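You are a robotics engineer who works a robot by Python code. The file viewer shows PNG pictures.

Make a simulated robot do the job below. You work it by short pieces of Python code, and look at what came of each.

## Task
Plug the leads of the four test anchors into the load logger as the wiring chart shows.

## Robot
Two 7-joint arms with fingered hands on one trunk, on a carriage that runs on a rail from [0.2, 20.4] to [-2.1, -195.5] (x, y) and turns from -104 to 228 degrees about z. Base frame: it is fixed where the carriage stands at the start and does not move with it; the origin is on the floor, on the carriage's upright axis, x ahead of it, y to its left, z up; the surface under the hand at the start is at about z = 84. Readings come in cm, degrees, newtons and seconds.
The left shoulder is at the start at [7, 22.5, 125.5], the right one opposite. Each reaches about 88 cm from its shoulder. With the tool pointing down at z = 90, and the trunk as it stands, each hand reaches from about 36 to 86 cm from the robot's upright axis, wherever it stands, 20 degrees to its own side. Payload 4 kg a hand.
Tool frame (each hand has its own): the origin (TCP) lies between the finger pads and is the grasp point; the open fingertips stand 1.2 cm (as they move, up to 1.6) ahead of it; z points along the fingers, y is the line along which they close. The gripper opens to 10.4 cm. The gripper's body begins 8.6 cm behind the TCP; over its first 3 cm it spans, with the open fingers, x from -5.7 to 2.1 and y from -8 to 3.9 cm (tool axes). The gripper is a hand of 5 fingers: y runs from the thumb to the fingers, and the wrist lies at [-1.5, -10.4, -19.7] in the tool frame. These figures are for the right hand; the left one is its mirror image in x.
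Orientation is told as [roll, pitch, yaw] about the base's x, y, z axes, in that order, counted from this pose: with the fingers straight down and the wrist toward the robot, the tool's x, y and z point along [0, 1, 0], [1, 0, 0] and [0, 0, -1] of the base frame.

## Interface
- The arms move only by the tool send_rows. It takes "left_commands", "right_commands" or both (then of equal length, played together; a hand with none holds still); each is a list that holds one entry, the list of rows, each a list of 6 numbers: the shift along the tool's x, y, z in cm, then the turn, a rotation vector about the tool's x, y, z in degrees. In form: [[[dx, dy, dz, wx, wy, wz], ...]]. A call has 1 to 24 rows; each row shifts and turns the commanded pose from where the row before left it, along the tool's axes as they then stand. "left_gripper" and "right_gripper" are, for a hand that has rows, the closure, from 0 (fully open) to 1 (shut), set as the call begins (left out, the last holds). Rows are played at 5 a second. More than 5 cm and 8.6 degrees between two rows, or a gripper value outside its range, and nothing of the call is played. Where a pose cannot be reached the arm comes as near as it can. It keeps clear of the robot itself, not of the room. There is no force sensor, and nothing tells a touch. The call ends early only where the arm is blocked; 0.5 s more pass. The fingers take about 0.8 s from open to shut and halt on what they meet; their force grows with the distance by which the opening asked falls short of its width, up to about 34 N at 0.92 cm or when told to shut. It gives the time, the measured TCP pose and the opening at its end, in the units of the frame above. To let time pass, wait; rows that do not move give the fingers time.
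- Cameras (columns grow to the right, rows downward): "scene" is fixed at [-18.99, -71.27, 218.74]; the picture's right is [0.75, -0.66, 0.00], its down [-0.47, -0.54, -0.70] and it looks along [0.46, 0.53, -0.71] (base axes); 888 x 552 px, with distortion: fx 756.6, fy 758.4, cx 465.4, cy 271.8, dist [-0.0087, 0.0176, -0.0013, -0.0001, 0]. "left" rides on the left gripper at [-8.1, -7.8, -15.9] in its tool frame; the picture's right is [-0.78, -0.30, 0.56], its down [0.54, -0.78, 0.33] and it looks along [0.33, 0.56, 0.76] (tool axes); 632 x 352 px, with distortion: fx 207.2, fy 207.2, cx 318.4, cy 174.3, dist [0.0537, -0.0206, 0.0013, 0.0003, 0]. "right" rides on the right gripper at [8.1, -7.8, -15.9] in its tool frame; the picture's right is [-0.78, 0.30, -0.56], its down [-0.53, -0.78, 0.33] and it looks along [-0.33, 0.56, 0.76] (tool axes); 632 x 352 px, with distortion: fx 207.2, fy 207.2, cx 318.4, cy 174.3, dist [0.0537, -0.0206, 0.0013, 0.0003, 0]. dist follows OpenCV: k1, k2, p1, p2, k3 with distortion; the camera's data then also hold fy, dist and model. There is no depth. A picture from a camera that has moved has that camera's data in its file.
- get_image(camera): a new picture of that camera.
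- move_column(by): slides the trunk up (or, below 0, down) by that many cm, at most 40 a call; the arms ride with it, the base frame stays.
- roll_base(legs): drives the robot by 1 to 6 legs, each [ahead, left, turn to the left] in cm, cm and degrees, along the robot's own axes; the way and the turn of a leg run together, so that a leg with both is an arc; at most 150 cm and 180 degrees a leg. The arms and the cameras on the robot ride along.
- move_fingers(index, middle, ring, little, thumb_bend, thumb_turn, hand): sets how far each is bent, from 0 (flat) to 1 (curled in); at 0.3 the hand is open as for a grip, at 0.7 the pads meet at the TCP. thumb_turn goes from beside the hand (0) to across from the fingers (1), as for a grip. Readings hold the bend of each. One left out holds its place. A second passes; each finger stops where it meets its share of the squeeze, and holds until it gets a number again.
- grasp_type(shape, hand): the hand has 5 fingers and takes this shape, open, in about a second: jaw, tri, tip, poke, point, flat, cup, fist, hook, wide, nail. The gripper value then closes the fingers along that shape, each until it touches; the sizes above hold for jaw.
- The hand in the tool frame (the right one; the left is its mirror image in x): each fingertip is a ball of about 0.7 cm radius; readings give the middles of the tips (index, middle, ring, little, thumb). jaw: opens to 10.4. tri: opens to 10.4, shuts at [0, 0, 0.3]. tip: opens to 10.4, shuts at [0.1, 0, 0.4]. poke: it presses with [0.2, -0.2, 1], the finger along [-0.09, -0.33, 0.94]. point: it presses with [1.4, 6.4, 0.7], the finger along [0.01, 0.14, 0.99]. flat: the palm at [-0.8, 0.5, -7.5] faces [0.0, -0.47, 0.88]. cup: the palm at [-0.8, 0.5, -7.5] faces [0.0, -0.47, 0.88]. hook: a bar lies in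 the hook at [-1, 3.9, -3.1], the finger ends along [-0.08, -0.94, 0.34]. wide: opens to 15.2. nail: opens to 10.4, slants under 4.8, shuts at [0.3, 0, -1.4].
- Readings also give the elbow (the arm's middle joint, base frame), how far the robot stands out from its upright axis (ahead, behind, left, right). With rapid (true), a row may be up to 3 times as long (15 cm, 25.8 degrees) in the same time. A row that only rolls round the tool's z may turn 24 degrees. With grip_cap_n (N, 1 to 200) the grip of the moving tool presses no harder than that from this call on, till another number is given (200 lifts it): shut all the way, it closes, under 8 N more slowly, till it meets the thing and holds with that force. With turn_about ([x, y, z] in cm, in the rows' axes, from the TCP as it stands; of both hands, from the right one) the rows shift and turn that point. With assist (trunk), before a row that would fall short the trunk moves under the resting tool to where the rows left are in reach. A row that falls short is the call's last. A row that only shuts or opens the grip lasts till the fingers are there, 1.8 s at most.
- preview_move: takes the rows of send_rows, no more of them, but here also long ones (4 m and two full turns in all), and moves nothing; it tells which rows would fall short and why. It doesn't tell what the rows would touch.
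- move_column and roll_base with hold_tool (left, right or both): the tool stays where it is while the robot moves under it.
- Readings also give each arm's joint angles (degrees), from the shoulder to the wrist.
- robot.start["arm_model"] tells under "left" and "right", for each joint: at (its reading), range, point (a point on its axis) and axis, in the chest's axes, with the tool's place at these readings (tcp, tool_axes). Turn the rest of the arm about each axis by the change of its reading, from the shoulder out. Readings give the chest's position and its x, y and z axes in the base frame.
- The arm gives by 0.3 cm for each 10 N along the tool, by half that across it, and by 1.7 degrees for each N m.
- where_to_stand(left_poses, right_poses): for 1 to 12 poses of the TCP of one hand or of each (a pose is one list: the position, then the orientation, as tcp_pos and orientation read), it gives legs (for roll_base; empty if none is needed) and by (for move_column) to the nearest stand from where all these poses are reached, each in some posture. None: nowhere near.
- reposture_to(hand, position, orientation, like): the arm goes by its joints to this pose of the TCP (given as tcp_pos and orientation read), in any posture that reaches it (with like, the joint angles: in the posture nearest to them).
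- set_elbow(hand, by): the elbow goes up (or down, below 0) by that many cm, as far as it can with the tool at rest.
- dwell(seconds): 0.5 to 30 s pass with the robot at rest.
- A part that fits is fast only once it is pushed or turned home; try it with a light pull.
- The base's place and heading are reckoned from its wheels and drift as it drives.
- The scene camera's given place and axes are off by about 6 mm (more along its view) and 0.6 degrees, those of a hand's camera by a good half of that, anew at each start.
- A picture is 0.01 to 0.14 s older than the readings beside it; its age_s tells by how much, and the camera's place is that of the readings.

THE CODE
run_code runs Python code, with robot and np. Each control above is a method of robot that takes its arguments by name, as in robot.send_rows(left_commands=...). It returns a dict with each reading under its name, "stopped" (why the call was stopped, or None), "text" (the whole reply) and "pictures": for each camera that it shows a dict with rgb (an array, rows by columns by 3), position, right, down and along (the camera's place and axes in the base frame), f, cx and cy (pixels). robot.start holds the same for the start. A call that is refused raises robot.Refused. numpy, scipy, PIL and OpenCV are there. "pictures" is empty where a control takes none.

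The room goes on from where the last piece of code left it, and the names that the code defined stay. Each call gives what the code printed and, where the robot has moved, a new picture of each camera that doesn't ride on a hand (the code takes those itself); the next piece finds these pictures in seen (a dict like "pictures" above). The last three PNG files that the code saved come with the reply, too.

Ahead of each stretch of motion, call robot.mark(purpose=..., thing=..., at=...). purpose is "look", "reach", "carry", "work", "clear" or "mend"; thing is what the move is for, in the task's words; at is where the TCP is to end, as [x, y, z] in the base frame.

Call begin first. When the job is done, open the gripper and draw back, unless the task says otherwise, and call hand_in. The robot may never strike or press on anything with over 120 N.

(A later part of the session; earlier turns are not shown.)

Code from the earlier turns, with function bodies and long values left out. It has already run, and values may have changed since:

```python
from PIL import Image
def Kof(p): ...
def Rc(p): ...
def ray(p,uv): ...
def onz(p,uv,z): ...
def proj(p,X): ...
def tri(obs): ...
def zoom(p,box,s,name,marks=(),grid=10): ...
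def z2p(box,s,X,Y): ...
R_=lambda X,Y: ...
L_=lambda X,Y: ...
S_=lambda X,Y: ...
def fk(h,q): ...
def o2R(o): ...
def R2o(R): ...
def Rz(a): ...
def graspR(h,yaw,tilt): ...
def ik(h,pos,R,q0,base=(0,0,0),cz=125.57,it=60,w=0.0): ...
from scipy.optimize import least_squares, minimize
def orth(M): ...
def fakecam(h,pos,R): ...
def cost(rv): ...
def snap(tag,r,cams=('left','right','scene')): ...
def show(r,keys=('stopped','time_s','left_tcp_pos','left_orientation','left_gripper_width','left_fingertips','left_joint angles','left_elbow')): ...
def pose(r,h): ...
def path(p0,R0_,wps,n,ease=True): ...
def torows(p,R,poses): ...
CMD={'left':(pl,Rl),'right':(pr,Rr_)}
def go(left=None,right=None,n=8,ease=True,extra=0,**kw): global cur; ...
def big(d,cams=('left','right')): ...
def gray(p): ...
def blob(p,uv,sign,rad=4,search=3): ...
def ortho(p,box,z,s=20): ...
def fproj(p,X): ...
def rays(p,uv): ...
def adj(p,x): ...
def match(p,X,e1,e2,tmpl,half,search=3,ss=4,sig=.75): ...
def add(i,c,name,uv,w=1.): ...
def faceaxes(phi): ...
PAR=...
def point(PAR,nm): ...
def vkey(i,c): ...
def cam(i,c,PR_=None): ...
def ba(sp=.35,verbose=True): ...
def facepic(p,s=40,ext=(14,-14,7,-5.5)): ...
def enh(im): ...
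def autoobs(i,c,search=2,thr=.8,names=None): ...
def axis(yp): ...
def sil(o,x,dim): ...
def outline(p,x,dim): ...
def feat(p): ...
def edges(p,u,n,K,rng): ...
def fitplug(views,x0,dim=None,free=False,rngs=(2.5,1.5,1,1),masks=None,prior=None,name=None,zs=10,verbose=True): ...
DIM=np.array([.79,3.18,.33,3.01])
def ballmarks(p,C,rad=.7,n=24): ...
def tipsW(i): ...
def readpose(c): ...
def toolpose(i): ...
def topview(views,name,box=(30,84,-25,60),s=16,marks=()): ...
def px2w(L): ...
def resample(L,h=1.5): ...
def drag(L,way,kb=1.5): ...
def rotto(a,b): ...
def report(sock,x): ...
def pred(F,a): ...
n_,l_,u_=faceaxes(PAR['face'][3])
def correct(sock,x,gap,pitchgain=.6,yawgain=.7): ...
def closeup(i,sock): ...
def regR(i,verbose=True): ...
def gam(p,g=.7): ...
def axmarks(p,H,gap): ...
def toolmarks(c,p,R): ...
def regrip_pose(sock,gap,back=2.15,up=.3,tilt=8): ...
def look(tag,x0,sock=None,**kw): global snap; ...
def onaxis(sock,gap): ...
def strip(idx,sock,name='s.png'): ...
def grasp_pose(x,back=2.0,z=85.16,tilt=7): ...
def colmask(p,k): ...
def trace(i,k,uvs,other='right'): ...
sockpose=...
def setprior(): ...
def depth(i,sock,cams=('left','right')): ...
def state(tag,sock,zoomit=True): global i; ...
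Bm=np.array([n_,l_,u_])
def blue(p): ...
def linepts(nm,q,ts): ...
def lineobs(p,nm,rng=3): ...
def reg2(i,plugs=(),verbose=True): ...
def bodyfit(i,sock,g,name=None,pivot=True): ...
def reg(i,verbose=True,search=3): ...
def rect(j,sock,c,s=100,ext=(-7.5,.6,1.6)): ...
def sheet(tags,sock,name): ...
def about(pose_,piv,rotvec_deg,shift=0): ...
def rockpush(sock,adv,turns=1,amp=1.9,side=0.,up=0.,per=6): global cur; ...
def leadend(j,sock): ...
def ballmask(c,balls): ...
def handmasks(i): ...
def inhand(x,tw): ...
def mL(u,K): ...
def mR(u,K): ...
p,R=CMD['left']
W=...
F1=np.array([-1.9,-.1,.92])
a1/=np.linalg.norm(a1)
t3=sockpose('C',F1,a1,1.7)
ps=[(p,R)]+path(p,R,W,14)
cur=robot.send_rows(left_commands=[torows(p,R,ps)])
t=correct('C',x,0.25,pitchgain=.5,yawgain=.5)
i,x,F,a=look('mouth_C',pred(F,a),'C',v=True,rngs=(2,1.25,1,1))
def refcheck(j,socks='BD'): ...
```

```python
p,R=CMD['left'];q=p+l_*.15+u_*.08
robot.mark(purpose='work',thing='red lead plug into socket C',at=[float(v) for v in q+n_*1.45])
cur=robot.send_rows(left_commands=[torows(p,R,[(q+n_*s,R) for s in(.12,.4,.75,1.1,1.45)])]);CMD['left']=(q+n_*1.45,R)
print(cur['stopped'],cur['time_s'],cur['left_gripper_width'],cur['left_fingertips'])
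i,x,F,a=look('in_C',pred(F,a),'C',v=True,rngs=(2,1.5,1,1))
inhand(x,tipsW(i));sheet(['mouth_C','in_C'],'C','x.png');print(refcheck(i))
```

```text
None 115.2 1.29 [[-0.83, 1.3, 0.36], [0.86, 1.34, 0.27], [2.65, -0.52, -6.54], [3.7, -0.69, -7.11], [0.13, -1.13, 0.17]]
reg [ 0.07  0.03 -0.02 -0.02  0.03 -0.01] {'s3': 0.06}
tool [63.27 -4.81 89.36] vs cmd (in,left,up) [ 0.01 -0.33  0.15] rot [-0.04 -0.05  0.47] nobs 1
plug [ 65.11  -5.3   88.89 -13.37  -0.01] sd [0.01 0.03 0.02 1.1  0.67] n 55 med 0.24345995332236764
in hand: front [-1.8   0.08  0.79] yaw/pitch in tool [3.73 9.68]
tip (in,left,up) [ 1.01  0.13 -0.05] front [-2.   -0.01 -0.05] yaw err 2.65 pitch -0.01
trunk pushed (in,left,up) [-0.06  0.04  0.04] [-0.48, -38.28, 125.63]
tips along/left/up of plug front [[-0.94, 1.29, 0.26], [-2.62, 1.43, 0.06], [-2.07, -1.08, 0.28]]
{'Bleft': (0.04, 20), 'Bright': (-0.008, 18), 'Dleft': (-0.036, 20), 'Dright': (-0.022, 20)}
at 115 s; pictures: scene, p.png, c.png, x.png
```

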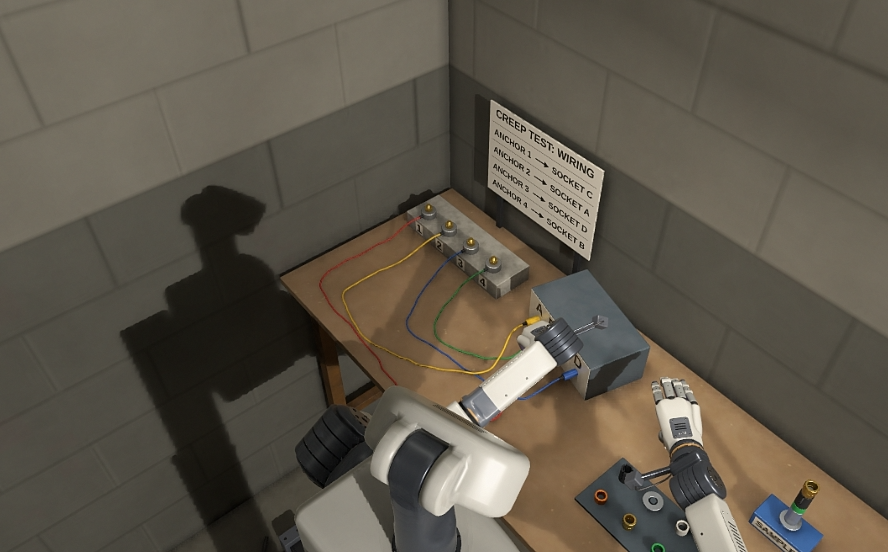

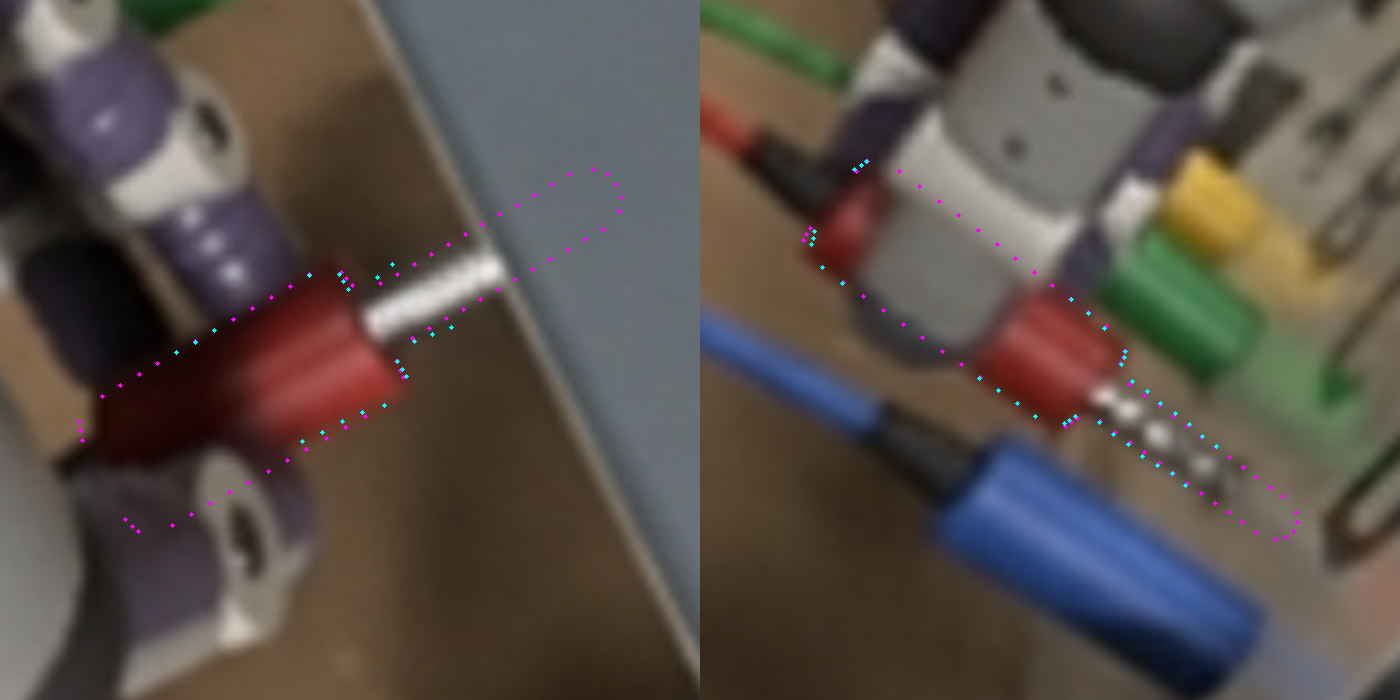

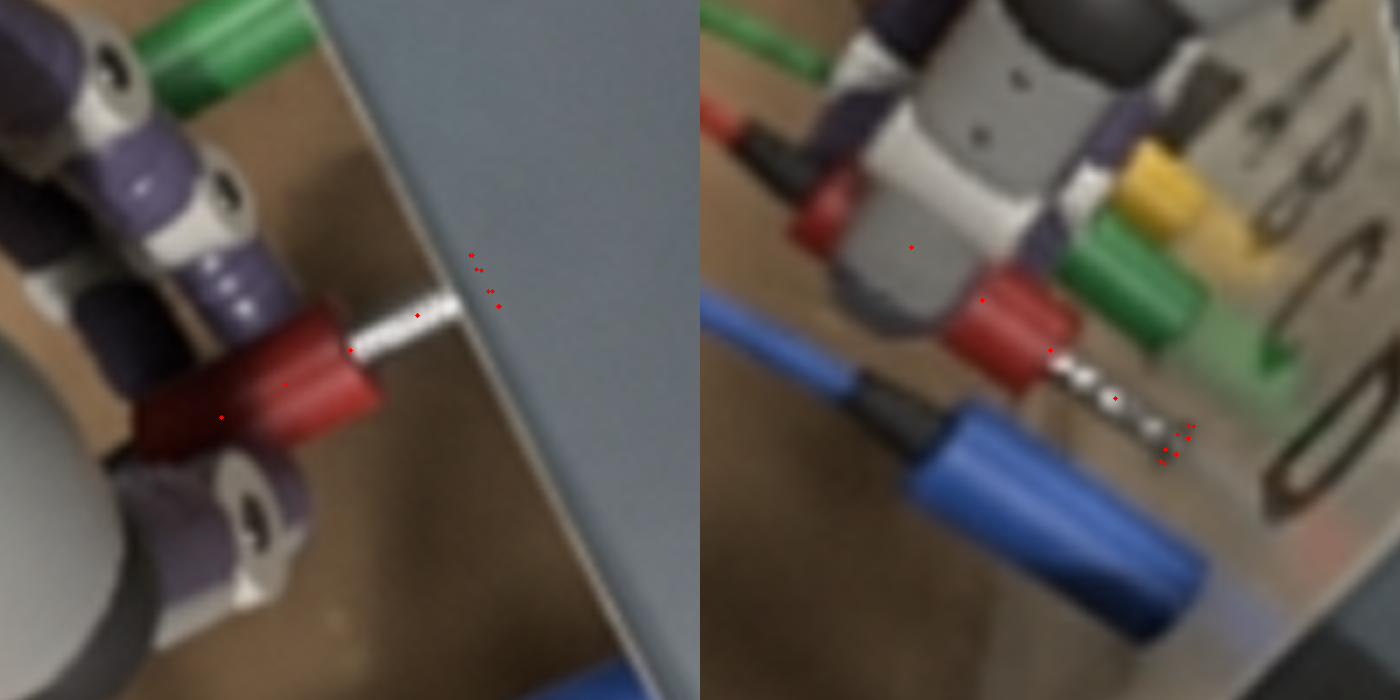

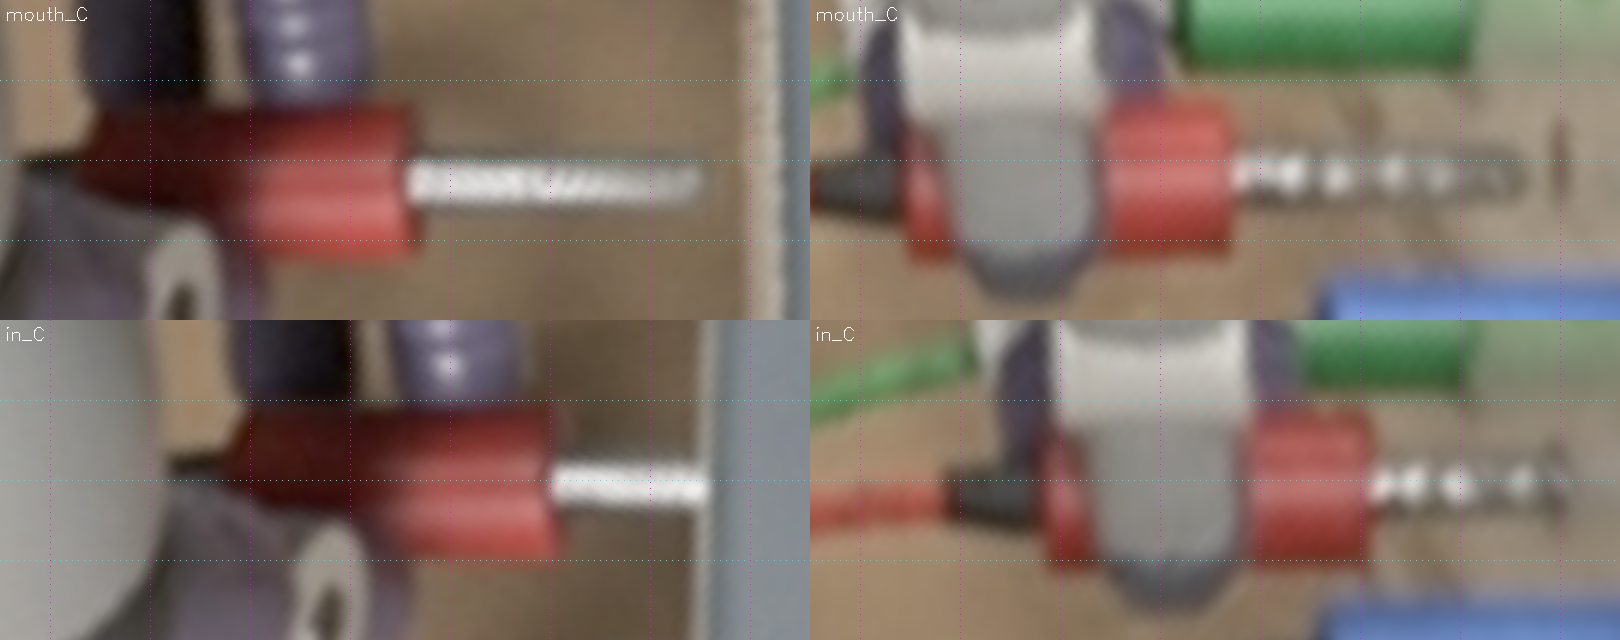

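```python
H=point(PAR,'C');off=n_*.03-l_*.32+u_*.15
lev=(H-n_*(1.98+2.17)+l_*.22+u_*.12-off,graspR('left',PAR['face'][3],7));low=about(lev,H-off,-l_*3.8)
p,R=CMD['left'];print(Bm@(low[0]-p))
robot.mark(purpose='work',thing='red lead plug in socket C: firm grip for the push',at=[float(v) for v in lev[0]])
go(left=[(p,R)],n=1,left_gripper=0.74)
go(left=[low],n=2)
state('regrip_C','C');sheet(['in_C','regrip_C'],'C','x.png');print(Bm@(tipsW(i)-H).T)
a0=axis([PAR['face'][3],4]);x0=np.r_[H-a0*2.0,PAR['face'][3],4]
cl,cr=cam(i,'left'),cam(i,'right');hm=handmasks(i)
x=fitplug([cl,cr],x0,masks=[mL,mR],name='f.png',rngs=(2,1.5,1,1));report('C',x);inhand(x,tipsW(i))
```

```text
[-0.26  0.26 -0.57]
left cmd [63.35 -4.49 89.21] meas [63.14 -4.68 89.47] diff [-0.21 -0.19  0.26] rot [-0.11  0.05  0.02]
stopped None t 116.5 w 2.88 tips [[-0.81, 2.11, 0.39], [0.89, 2.15, 0.37], [2.52, -0.65, -5.76], [3.8, -0.69, -6.41], [0.02, -2.17, 0.28]] q [31.2, 11.0, -9.1, 83.5, -19.7, -95.5, 74.9] elb [25.45, -9.51, 97.92] [33.18, -73.42, 108.63]
left cmd [63.17 -4.17 88.64] meas [63.03 -4.41 88.79] diff [-0.14 -0.24  0.15] rot [0.03 0.1  0.02]
stopped None t 117.3 w 2.88 tips [[-0.81, 2.11, 0.39], [0.89, 2.15, 0.37], [2.5, -0.7, -5.47], [3.72, -0.76, -6.11], [0.02, -2.17, 0.28]] q [30.3, 11.7, -9.4, 83.7, -19.3, -94.6, 77.3] elb [25.06, -9.25, 97.7] [33.18, -73.42, 108.63]
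regrip_C gap {'left': 1.82, 'right': 1.94} tool-cmd [ 0.12 -0.37  0.11] rot [0.04 0.08 0.12] trunk [-0.01 -0.    0.01] tool-sock [-4.06  0.17 -0.19] nobs 0
[[-3.2  -4.87 -4.03]
 [ 2.29  2.32 -2.  ]
 [-0.42 -0.72 -0.47]]
plug [ 65.12  -5.31  88.89 -11.46  -0.77] sd [0.01 0.03 0.02 0.83 0.69] n 56 med 0.17672001115481337
tip (in,left,up) [ 1.01  0.22 -0.09] front [-1.99 -0.02 -0.05] yaw err 4.55 pitch -0.77
tips along/left/up of plug front [[-1.02, 2.4, -0.38], [-2.68, 2.57, -0.7], [-2.18, -1.81, -0.45]]
at 117 s; pictures: scene, st_regrip_C.png, x.png, f.png
```

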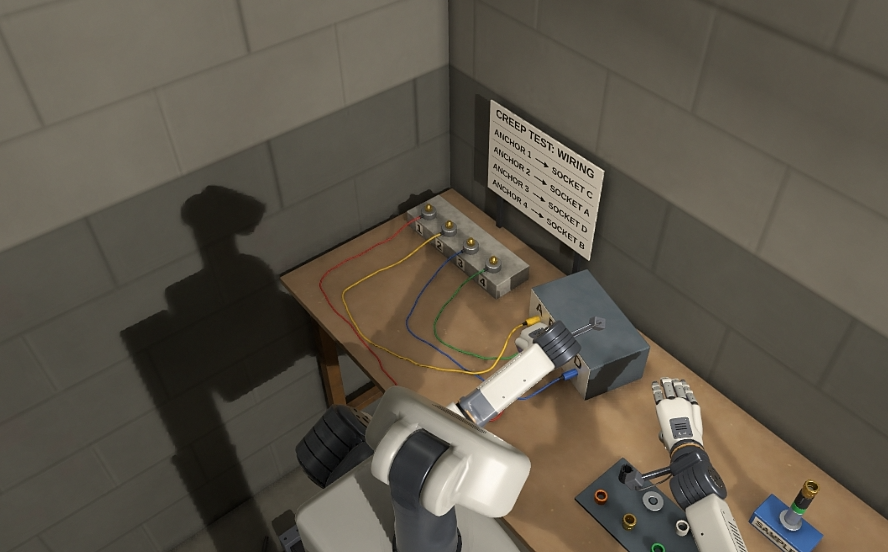

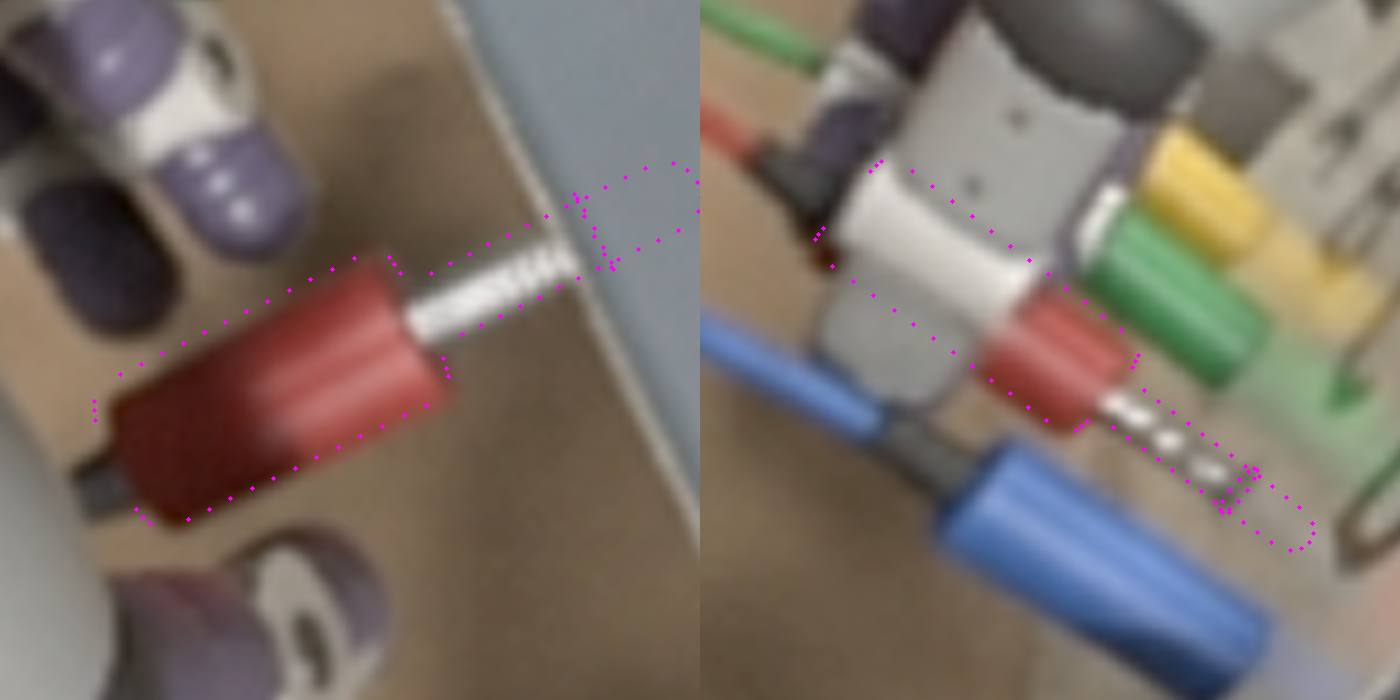

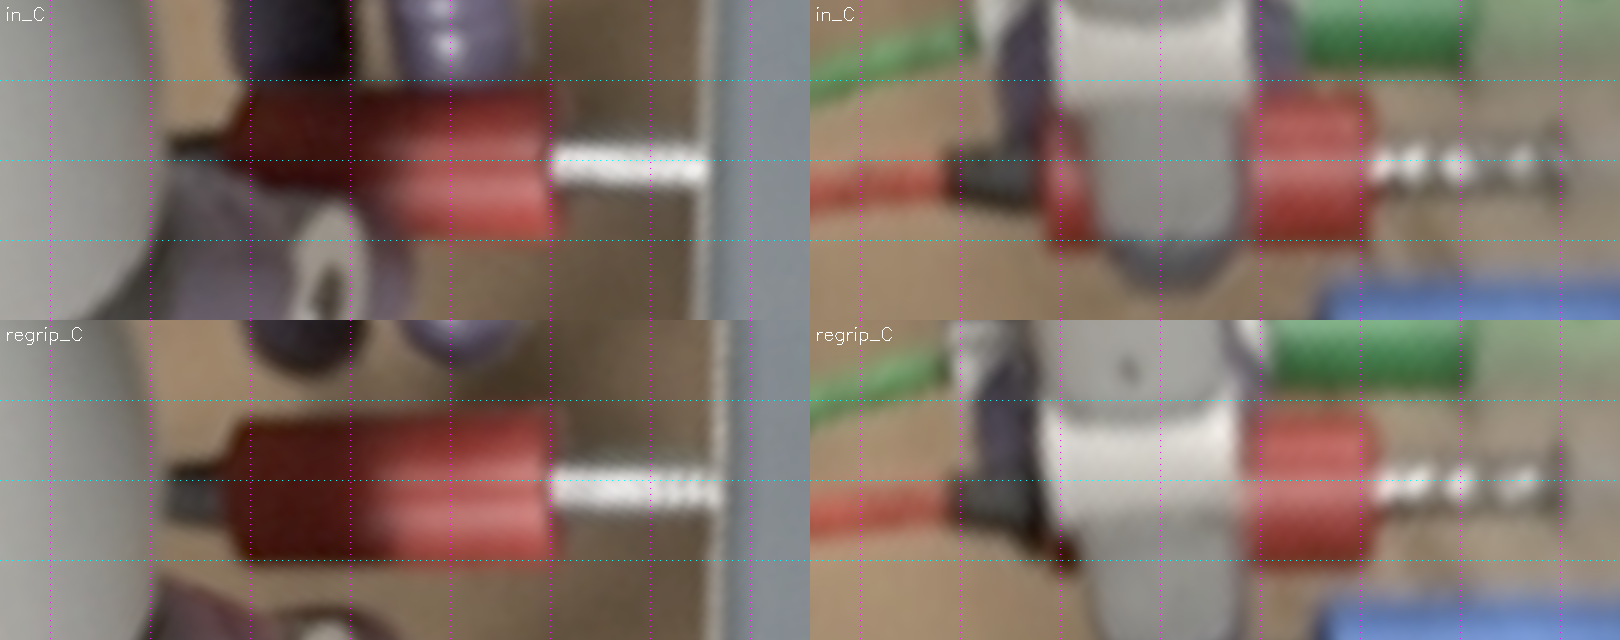

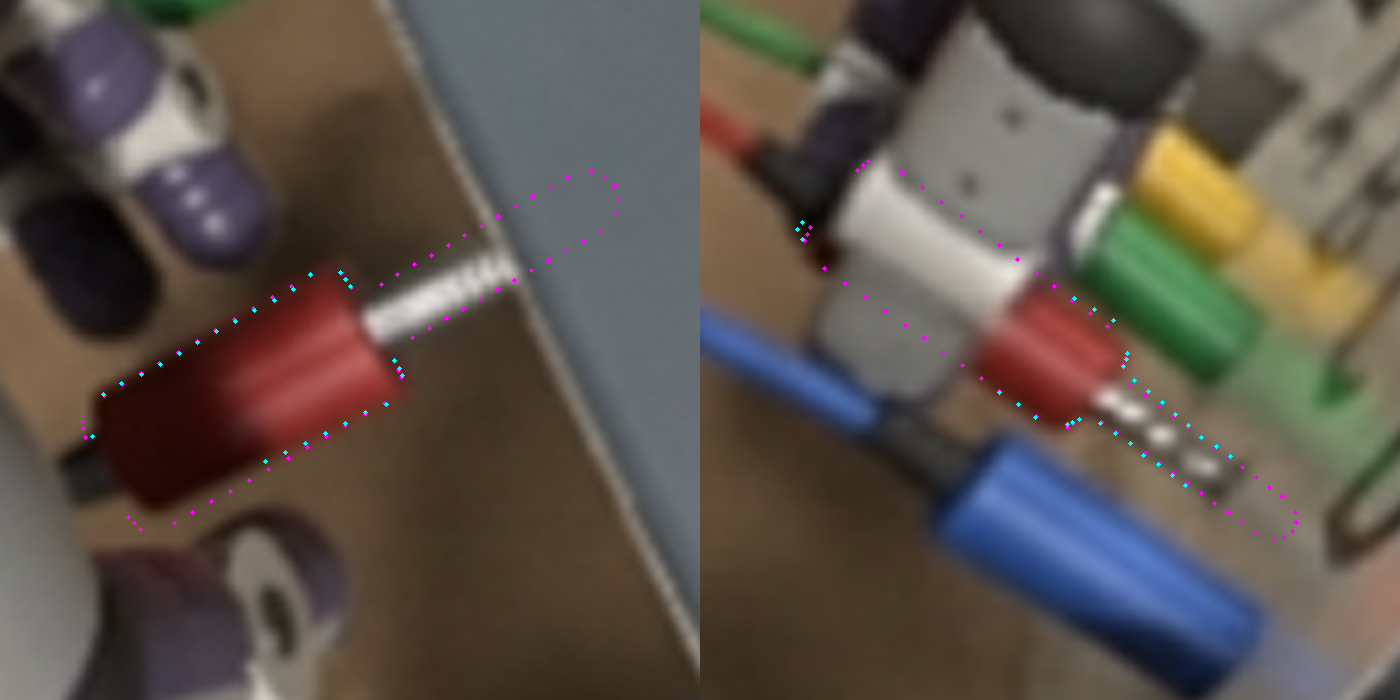

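```python
lev=(lev[0]+u_*.05-n_*.05,lev[1]);mid=about(lev,H-off,-l_*1.5)
go(left=[mid],n=1)
go(left=[mid],n=1,extra=3,left_gripper=1.0,grip_cap_n=34)
go(left=[(lev[0]+n_*.1+l_*.06,lev[1])],n=2)
state('regrip_C2','C');sheet(['regrip_C','regrip_C2'],'C','x.png');print(Bm@(tipsW(i)-H).T,refcheck(i))
```

```text
left cmd [63.12 -4.15 88.85] meas [63.06 -4.26 88.93] diff [-0.06 -0.11  0.08] rot [-0.19  0.06 -0.18]
stopped None t 118.0 w 2.88 tips [[-0.81, 2.11, 0.39], [0.89, 2.15, 0.37], [2.5, -0.7, -5.47], [3.72, -0.76, -6.11], [0.02, -2.17, 0.28]] q [31.6, 11.6, -9.9, 82.4, -19.5, -96.4, 76.1] elb [25.91, -8.91, 97.86] [33.18, -73.42, 108.63]
left cmd [63.12 -4.15 88.85] meas [63.08 -4.29 88.98] diff [-0.04 -0.14  0.13] rot [-0.22 -0.04 -0.18]
stopped None t 120.0 w 0.84 tips [[-0.77, 0.96, 0.31], [0.96, 0.95, 0.24], [2.45, -0.75, -6.19], [3.66, -0.77, -6.74], [0.04, -1.19, 0.13]] q [31.6, 11.6, -9.9, 82.4, -19.4, -96.4, 76.1] elb [25.91, -8.91, 97.86] [33.18, -73.42, 108.63]
left cmd [63.23 -4.12 88.96] meas [62.84 -4.42 89.01] diff [-0.39 -0.3   0.05] rot [-0.22 -0.04  0.32]
stopped None t 120.8 w 0.79 tips [[-0.77, 0.96, 0.31], [0.77, 1.01, 0.29], [2.5, -0.47, -6.61], [3.74, -0.59, -7.14], [0.04, -1.19, 0.13]] q [32.6, 11.5, -10.2, 81.2, -19.8, -97.5, 75.7] elb [26.16, -9.34, 98.3] [33.18, -73.42, 108.63]
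regrip_C2 gap {'left': 1.94, 'right': 2.08} tool-cmd [-0.02 -0.44  0.06] rot [-0.02 -0.12  0.46] trunk [-0.02  0.02 -0.03] tool-sock [-4.15  0.16  0.08] nobs 1
[[-3.36 -4.89 -4.16]
 [ 1.13  1.17 -1.03]
 [-0.13 -0.3  -0.05]] {'Bleft': (0.032, 19), 'Bright': (-0.015, 18), 'Dleft': (-0.065, 19), 'Dright': (-0.026, 20)}
at 121 s; pictures: scene, st_regrip_C2.png, x.png
```

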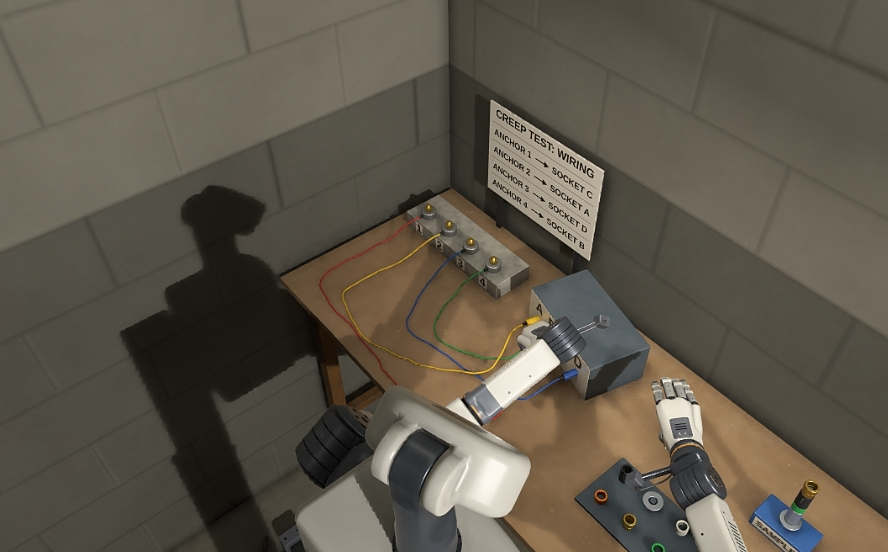

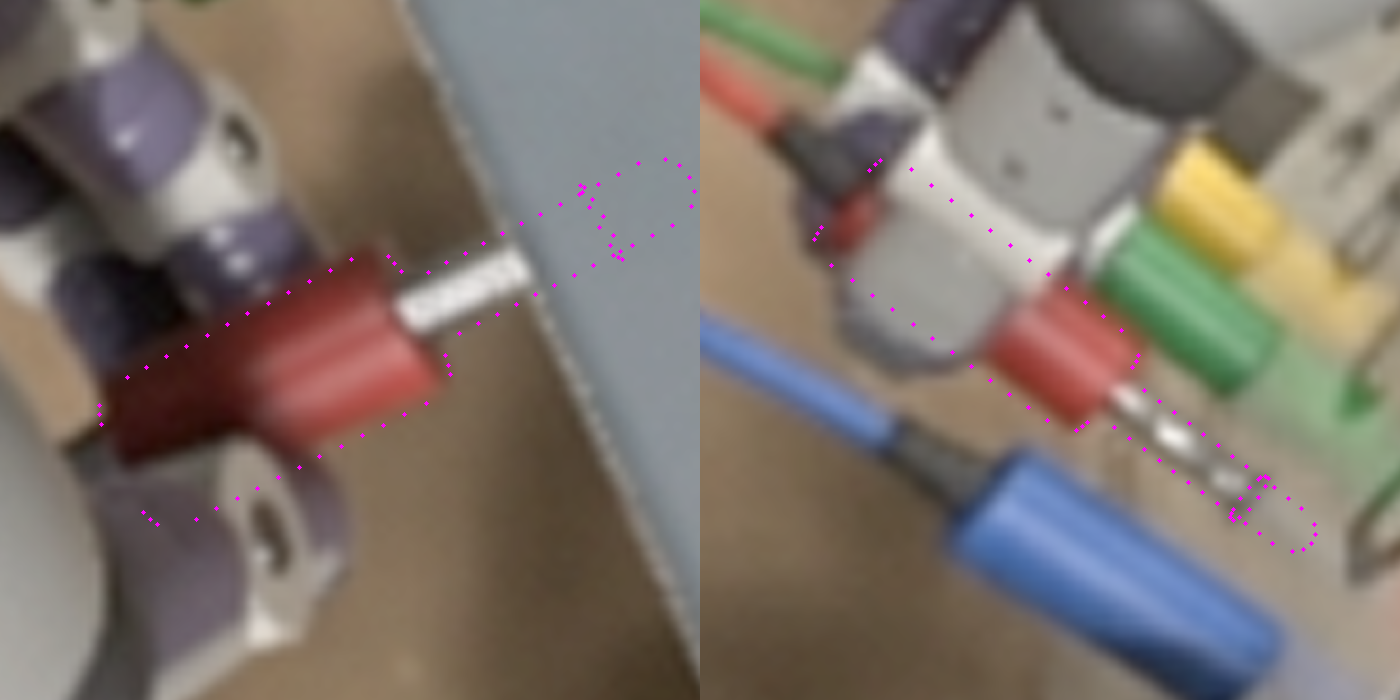

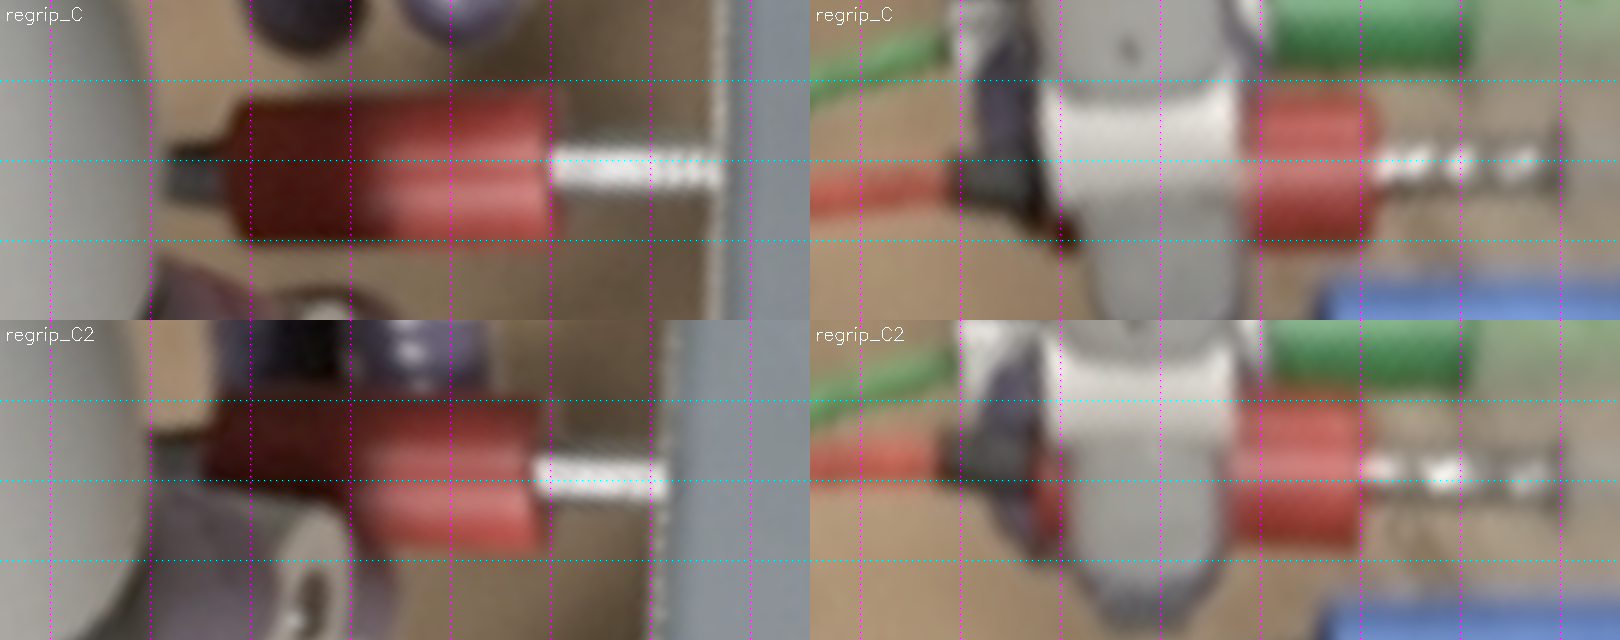

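```python
def rock2(adv,turns=2,amp=1.8,side=0.,up=0.,pre=np.zeros(3),per=6):
    global cur
    p,R=CMD['left'];p0=p+pre;W=[];N=turns*per
    for k in range(1,N+1):
        f=min(1,k/(N*.8));c=(p0+f*(n_*adv+l_*side+u_*up),R);a_=2*np.pi*(k+3)/per
        W.append(about(c,c[0]+n_*4.4-u_*.2-l_*.2,amp*(np.cos(a_)*l_+np.sin(a_)*u_)))
    W.append((p0+n_*adv+l_*side+u_*up,R))
    cur=robot.send_rows(left_commands=[torows(p,R,W)]);CMD['left']=W[-1]
    print('stopped',cur['stopped'],'t',cur['time_s'],'w',cur['left_gripper_width'],cur['left_fingertips'])
robot.mark(purpose='work',thing='red lead plug into socket C',at=[float(v) for v in CMD['left'][0]+n_*1.5-l_*.2])
rock2(1.5,side=-.13,up=0,pre=-u_*.1-l_*.07)
state('rock_C','C');sheet(['regrip_C2','rock_C'],'C','x.png');print(Bm@(tipsW(i)-H).T,leadend(i,'C'),refcheck(i))
```

```text
stopped None t 123.9 w 0.84 [[-0.77, 0.96, 0.31], [1.03, 0.91, 0.37], [2.48, -0.36, -6.65], [3.74, -0.59, -7.14], [0.3, -1.27, 0.15]]
rock_C gap {'left': 1.4, 'right': 1.1} tool-cmd [-0.38 -0.3   0.09] rot [0.15 0.05 0.44] trunk [-0.11 -0.03  0.06] tool-sock [-3.01  0.1   0.01] nobs 1
[[-2.21 -3.99 -3.28]
 [ 1.07  1.   -1.17]
 [-0.2  -0.48 -0.18]] -5.1 {'Bleft': (-0.025, 14), 'Bright': (0.011, 14), 'Dleft': (-0.076, 14), 'Dright': (-0.035, 20)}
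at 124 s; pictures: scene, st_rock_C.png, x.png
```

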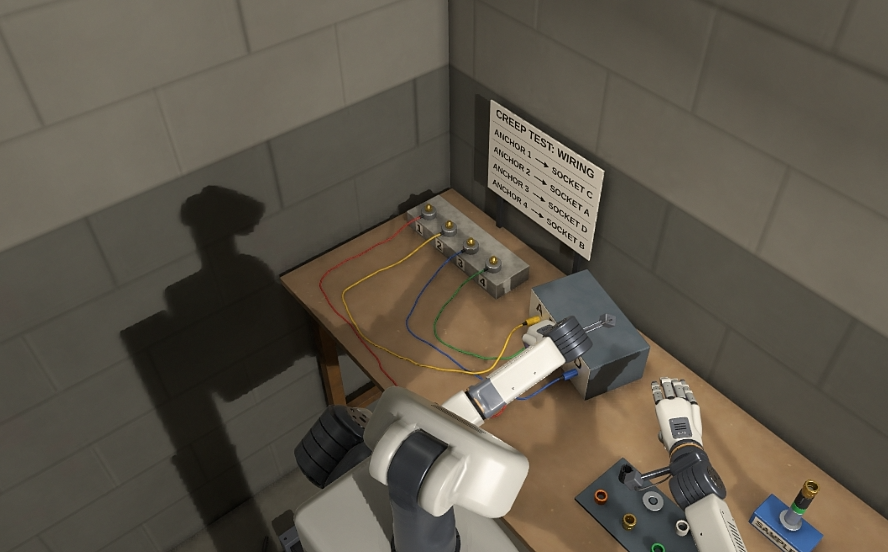

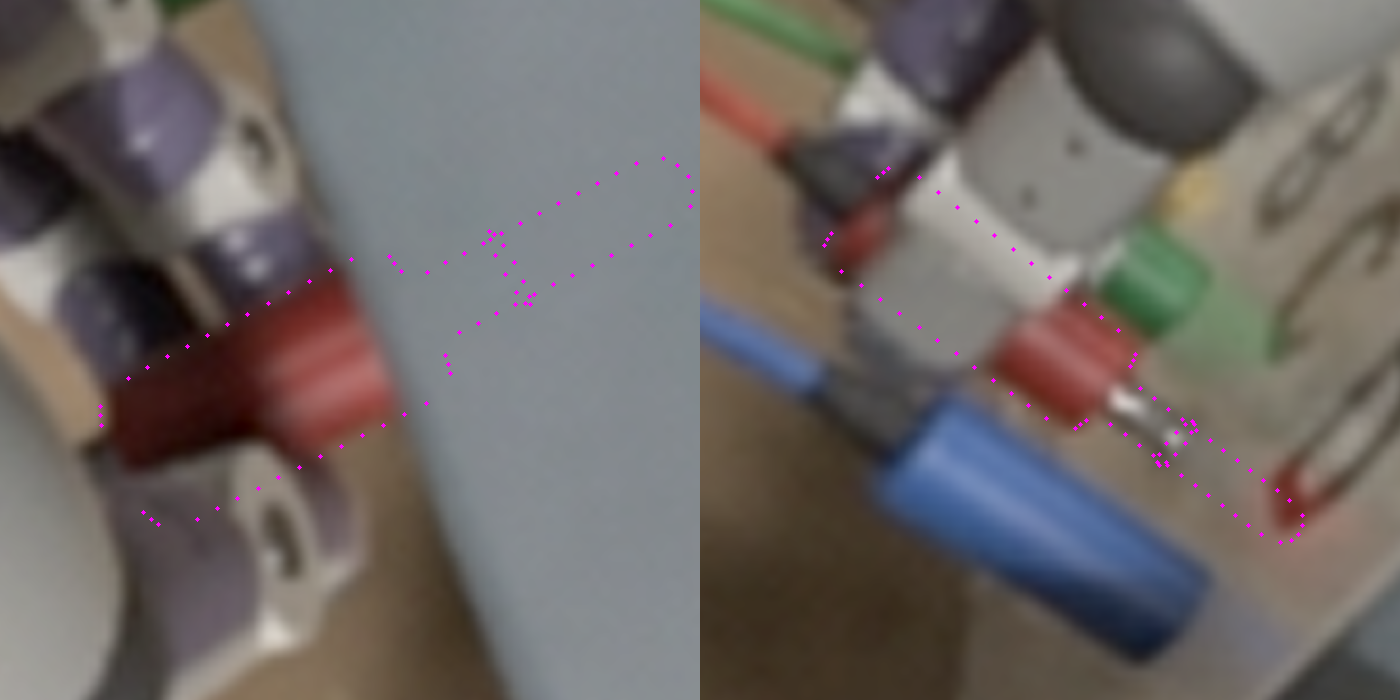

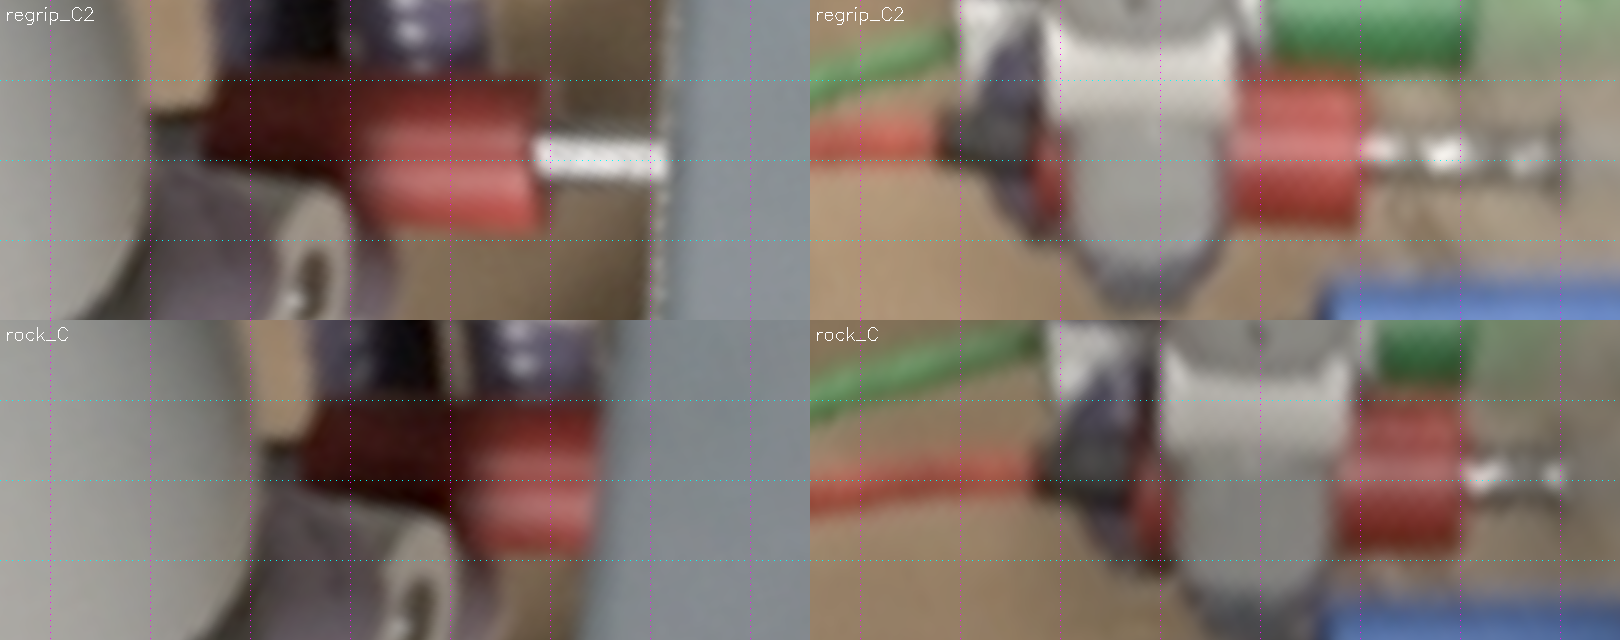

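```python
robot.mark(purpose='work',thing='red lead plug into socket C',at=[float(v) for v in CMD['left'][0]+n_*1.52-l_*.07])
rock2(1.52,side=-.07,up=-.03,amp=1.5)
state('press_C','C');sheet(['rock_C','press_C'],'C','x.png');print(Bm@(tipsW(i)-H).T,leadend(i,'C'))
```

```text
stopped None t 126.8 w 0.78 [[-0.79, 0.85, 0.43], [1.03, 0.91, 0.37], [2.48, -0.36, -6.65], [3.74, -0.59, -7.14], [0.3, -1.27, 0.15]]
press_C gap {'left': 1.98, 'right': 2.86} tool-cmd [-0.81 -0.11  0.02] rot [-0.14  0.33  0.19] trunk [-0.18 -0.    0.13] tool-sock [-1.92  0.22 -0.09] nobs 1
[[-1.09 -2.9  -2.2 ]
 [ 1.07  1.13 -1.05]
 [-0.43 -0.58 -0.27]] -3.98
at 127 s; pictures: scene, st_press_C.png, x.png
```

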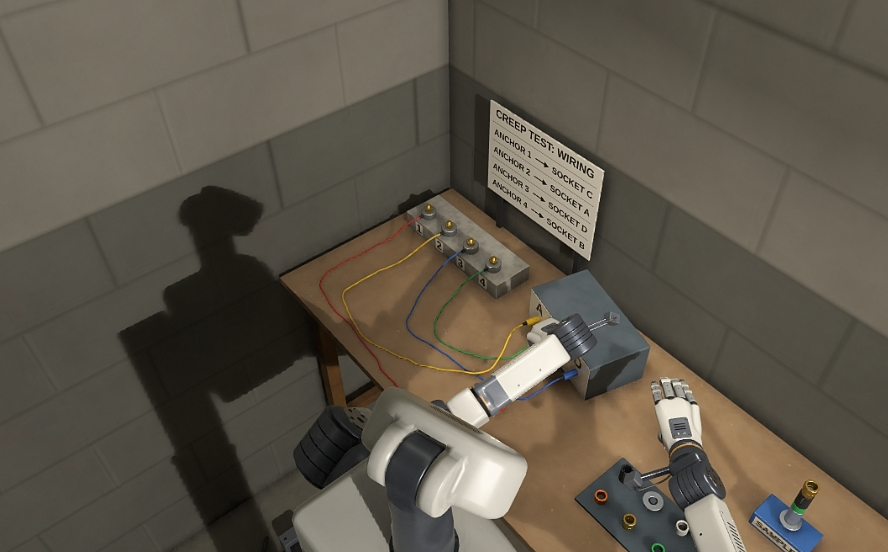

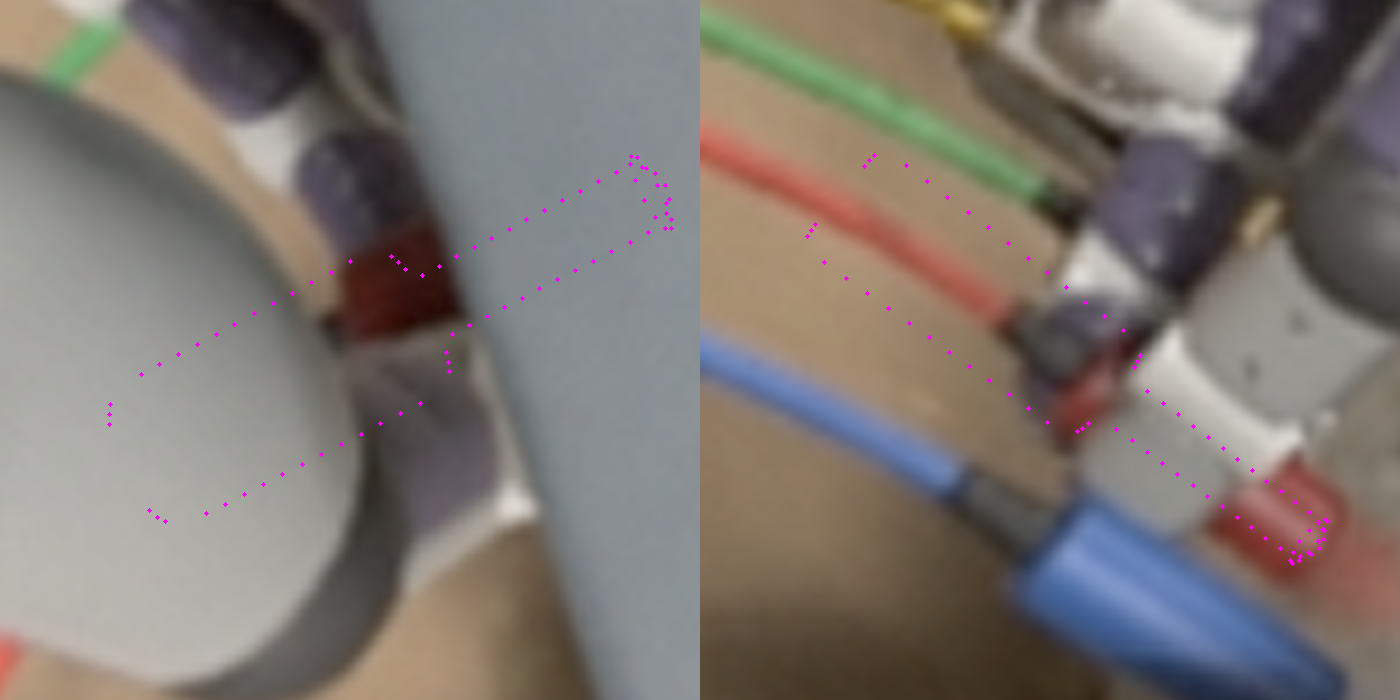

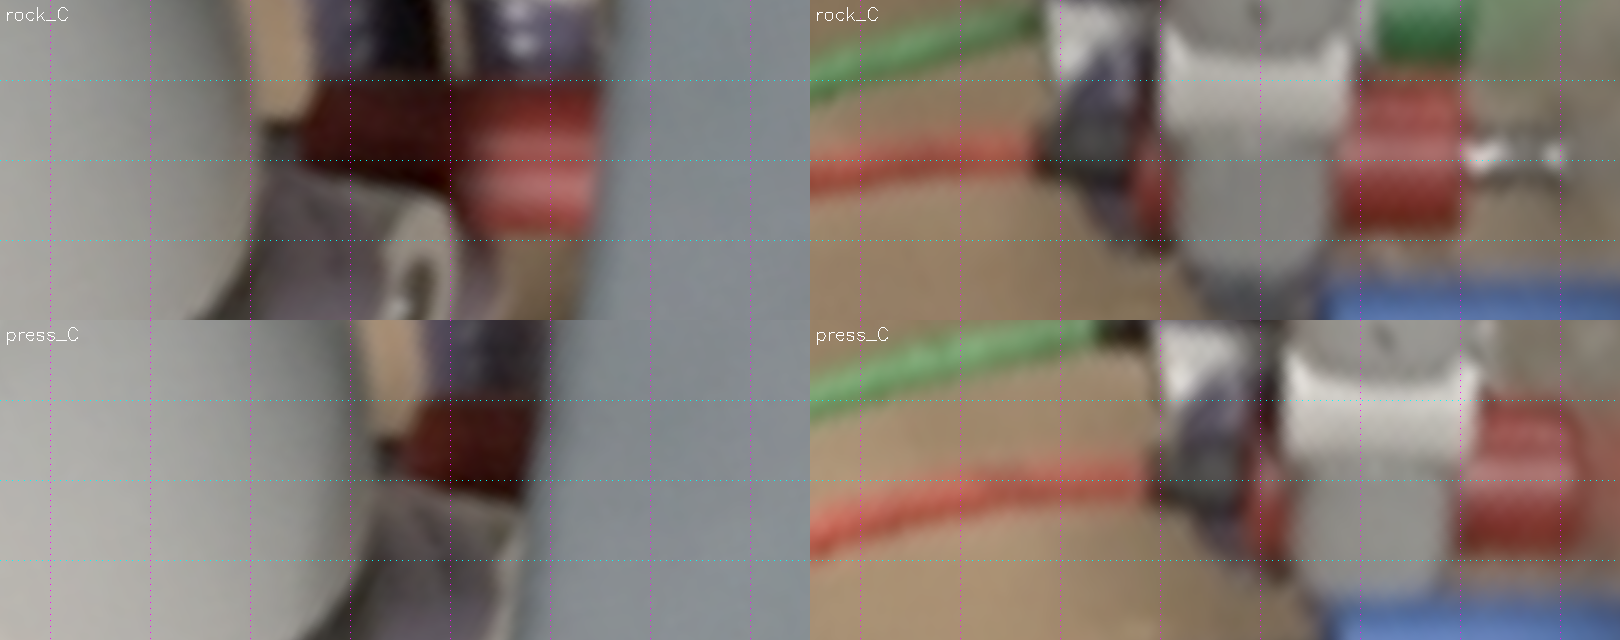

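```python
p,R=CMD['left'];pn=p-n_*0.88+l_*0.25-u_*.05
robot.mark(purpose='work',thing='red lead plug: light pull check in socket C',at=[float(v) for v in pn-n_*.33])
go(left=[(pn-n_*.33,R)],n=3)
state('pull_C','C');sheet(['press_C','pull_C'],'C','x.png');print(leadend(i,'C'))
p,R=CMD['left']
Rend=graspR('left',-12,18)
W=[(p+u_*2.8-n_*.4,R),(np.r_[59,-2,97],graspR('left',-14,13)),(np.r_[53,2,103],Rend)]
r=robot.preview_move(left_commands=[torows(p,R,path(p,R,W,10))]);print(r['text'])
```

```text
left cmd [64.97 -4.64 88.78] meas [64.86 -4.99 88.88] diff [-0.11 -0.35  0.1 ] rot [-0.25 -0.14 -0.08]
stopped None t 127.7 w 0.74 tips [[-1.0, 0.94, 0.44], [0.85, 0.88, 0.23], [2.48, -0.36, -6.65], [3.74, -0.59, -7.14], [0.0, -1.32, 0.16]] q [36.1, 12.4, -13.7, 75.9, -17.1, -96.1, 78.5] elb [27.73, -8.84, 99.67] [33.49, -73.4, 108.74]
pull_C gap {'left': 1.82, 'right': 2.92} tool-cmd [ 0.18 -0.38  0.05] rot [-0.11 -0.14 -0.09] trunk [ 0.02 -0.   -0.04] tool-sock [-2.14  0.2  -0.11] nobs 2
-4.02
every row is in reach
left fingertips at the last pose, as now bent (base frame): [[54.1, 2.5, 103.0], [52.3, 2.8, 102.5], [48.4, 2.3, 108.6], [47.1, 2.4, 108.7], [52.6, 0.5, 102.9]]
at 128 s; pictures: scene, st_pull_C.png, x.png
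```

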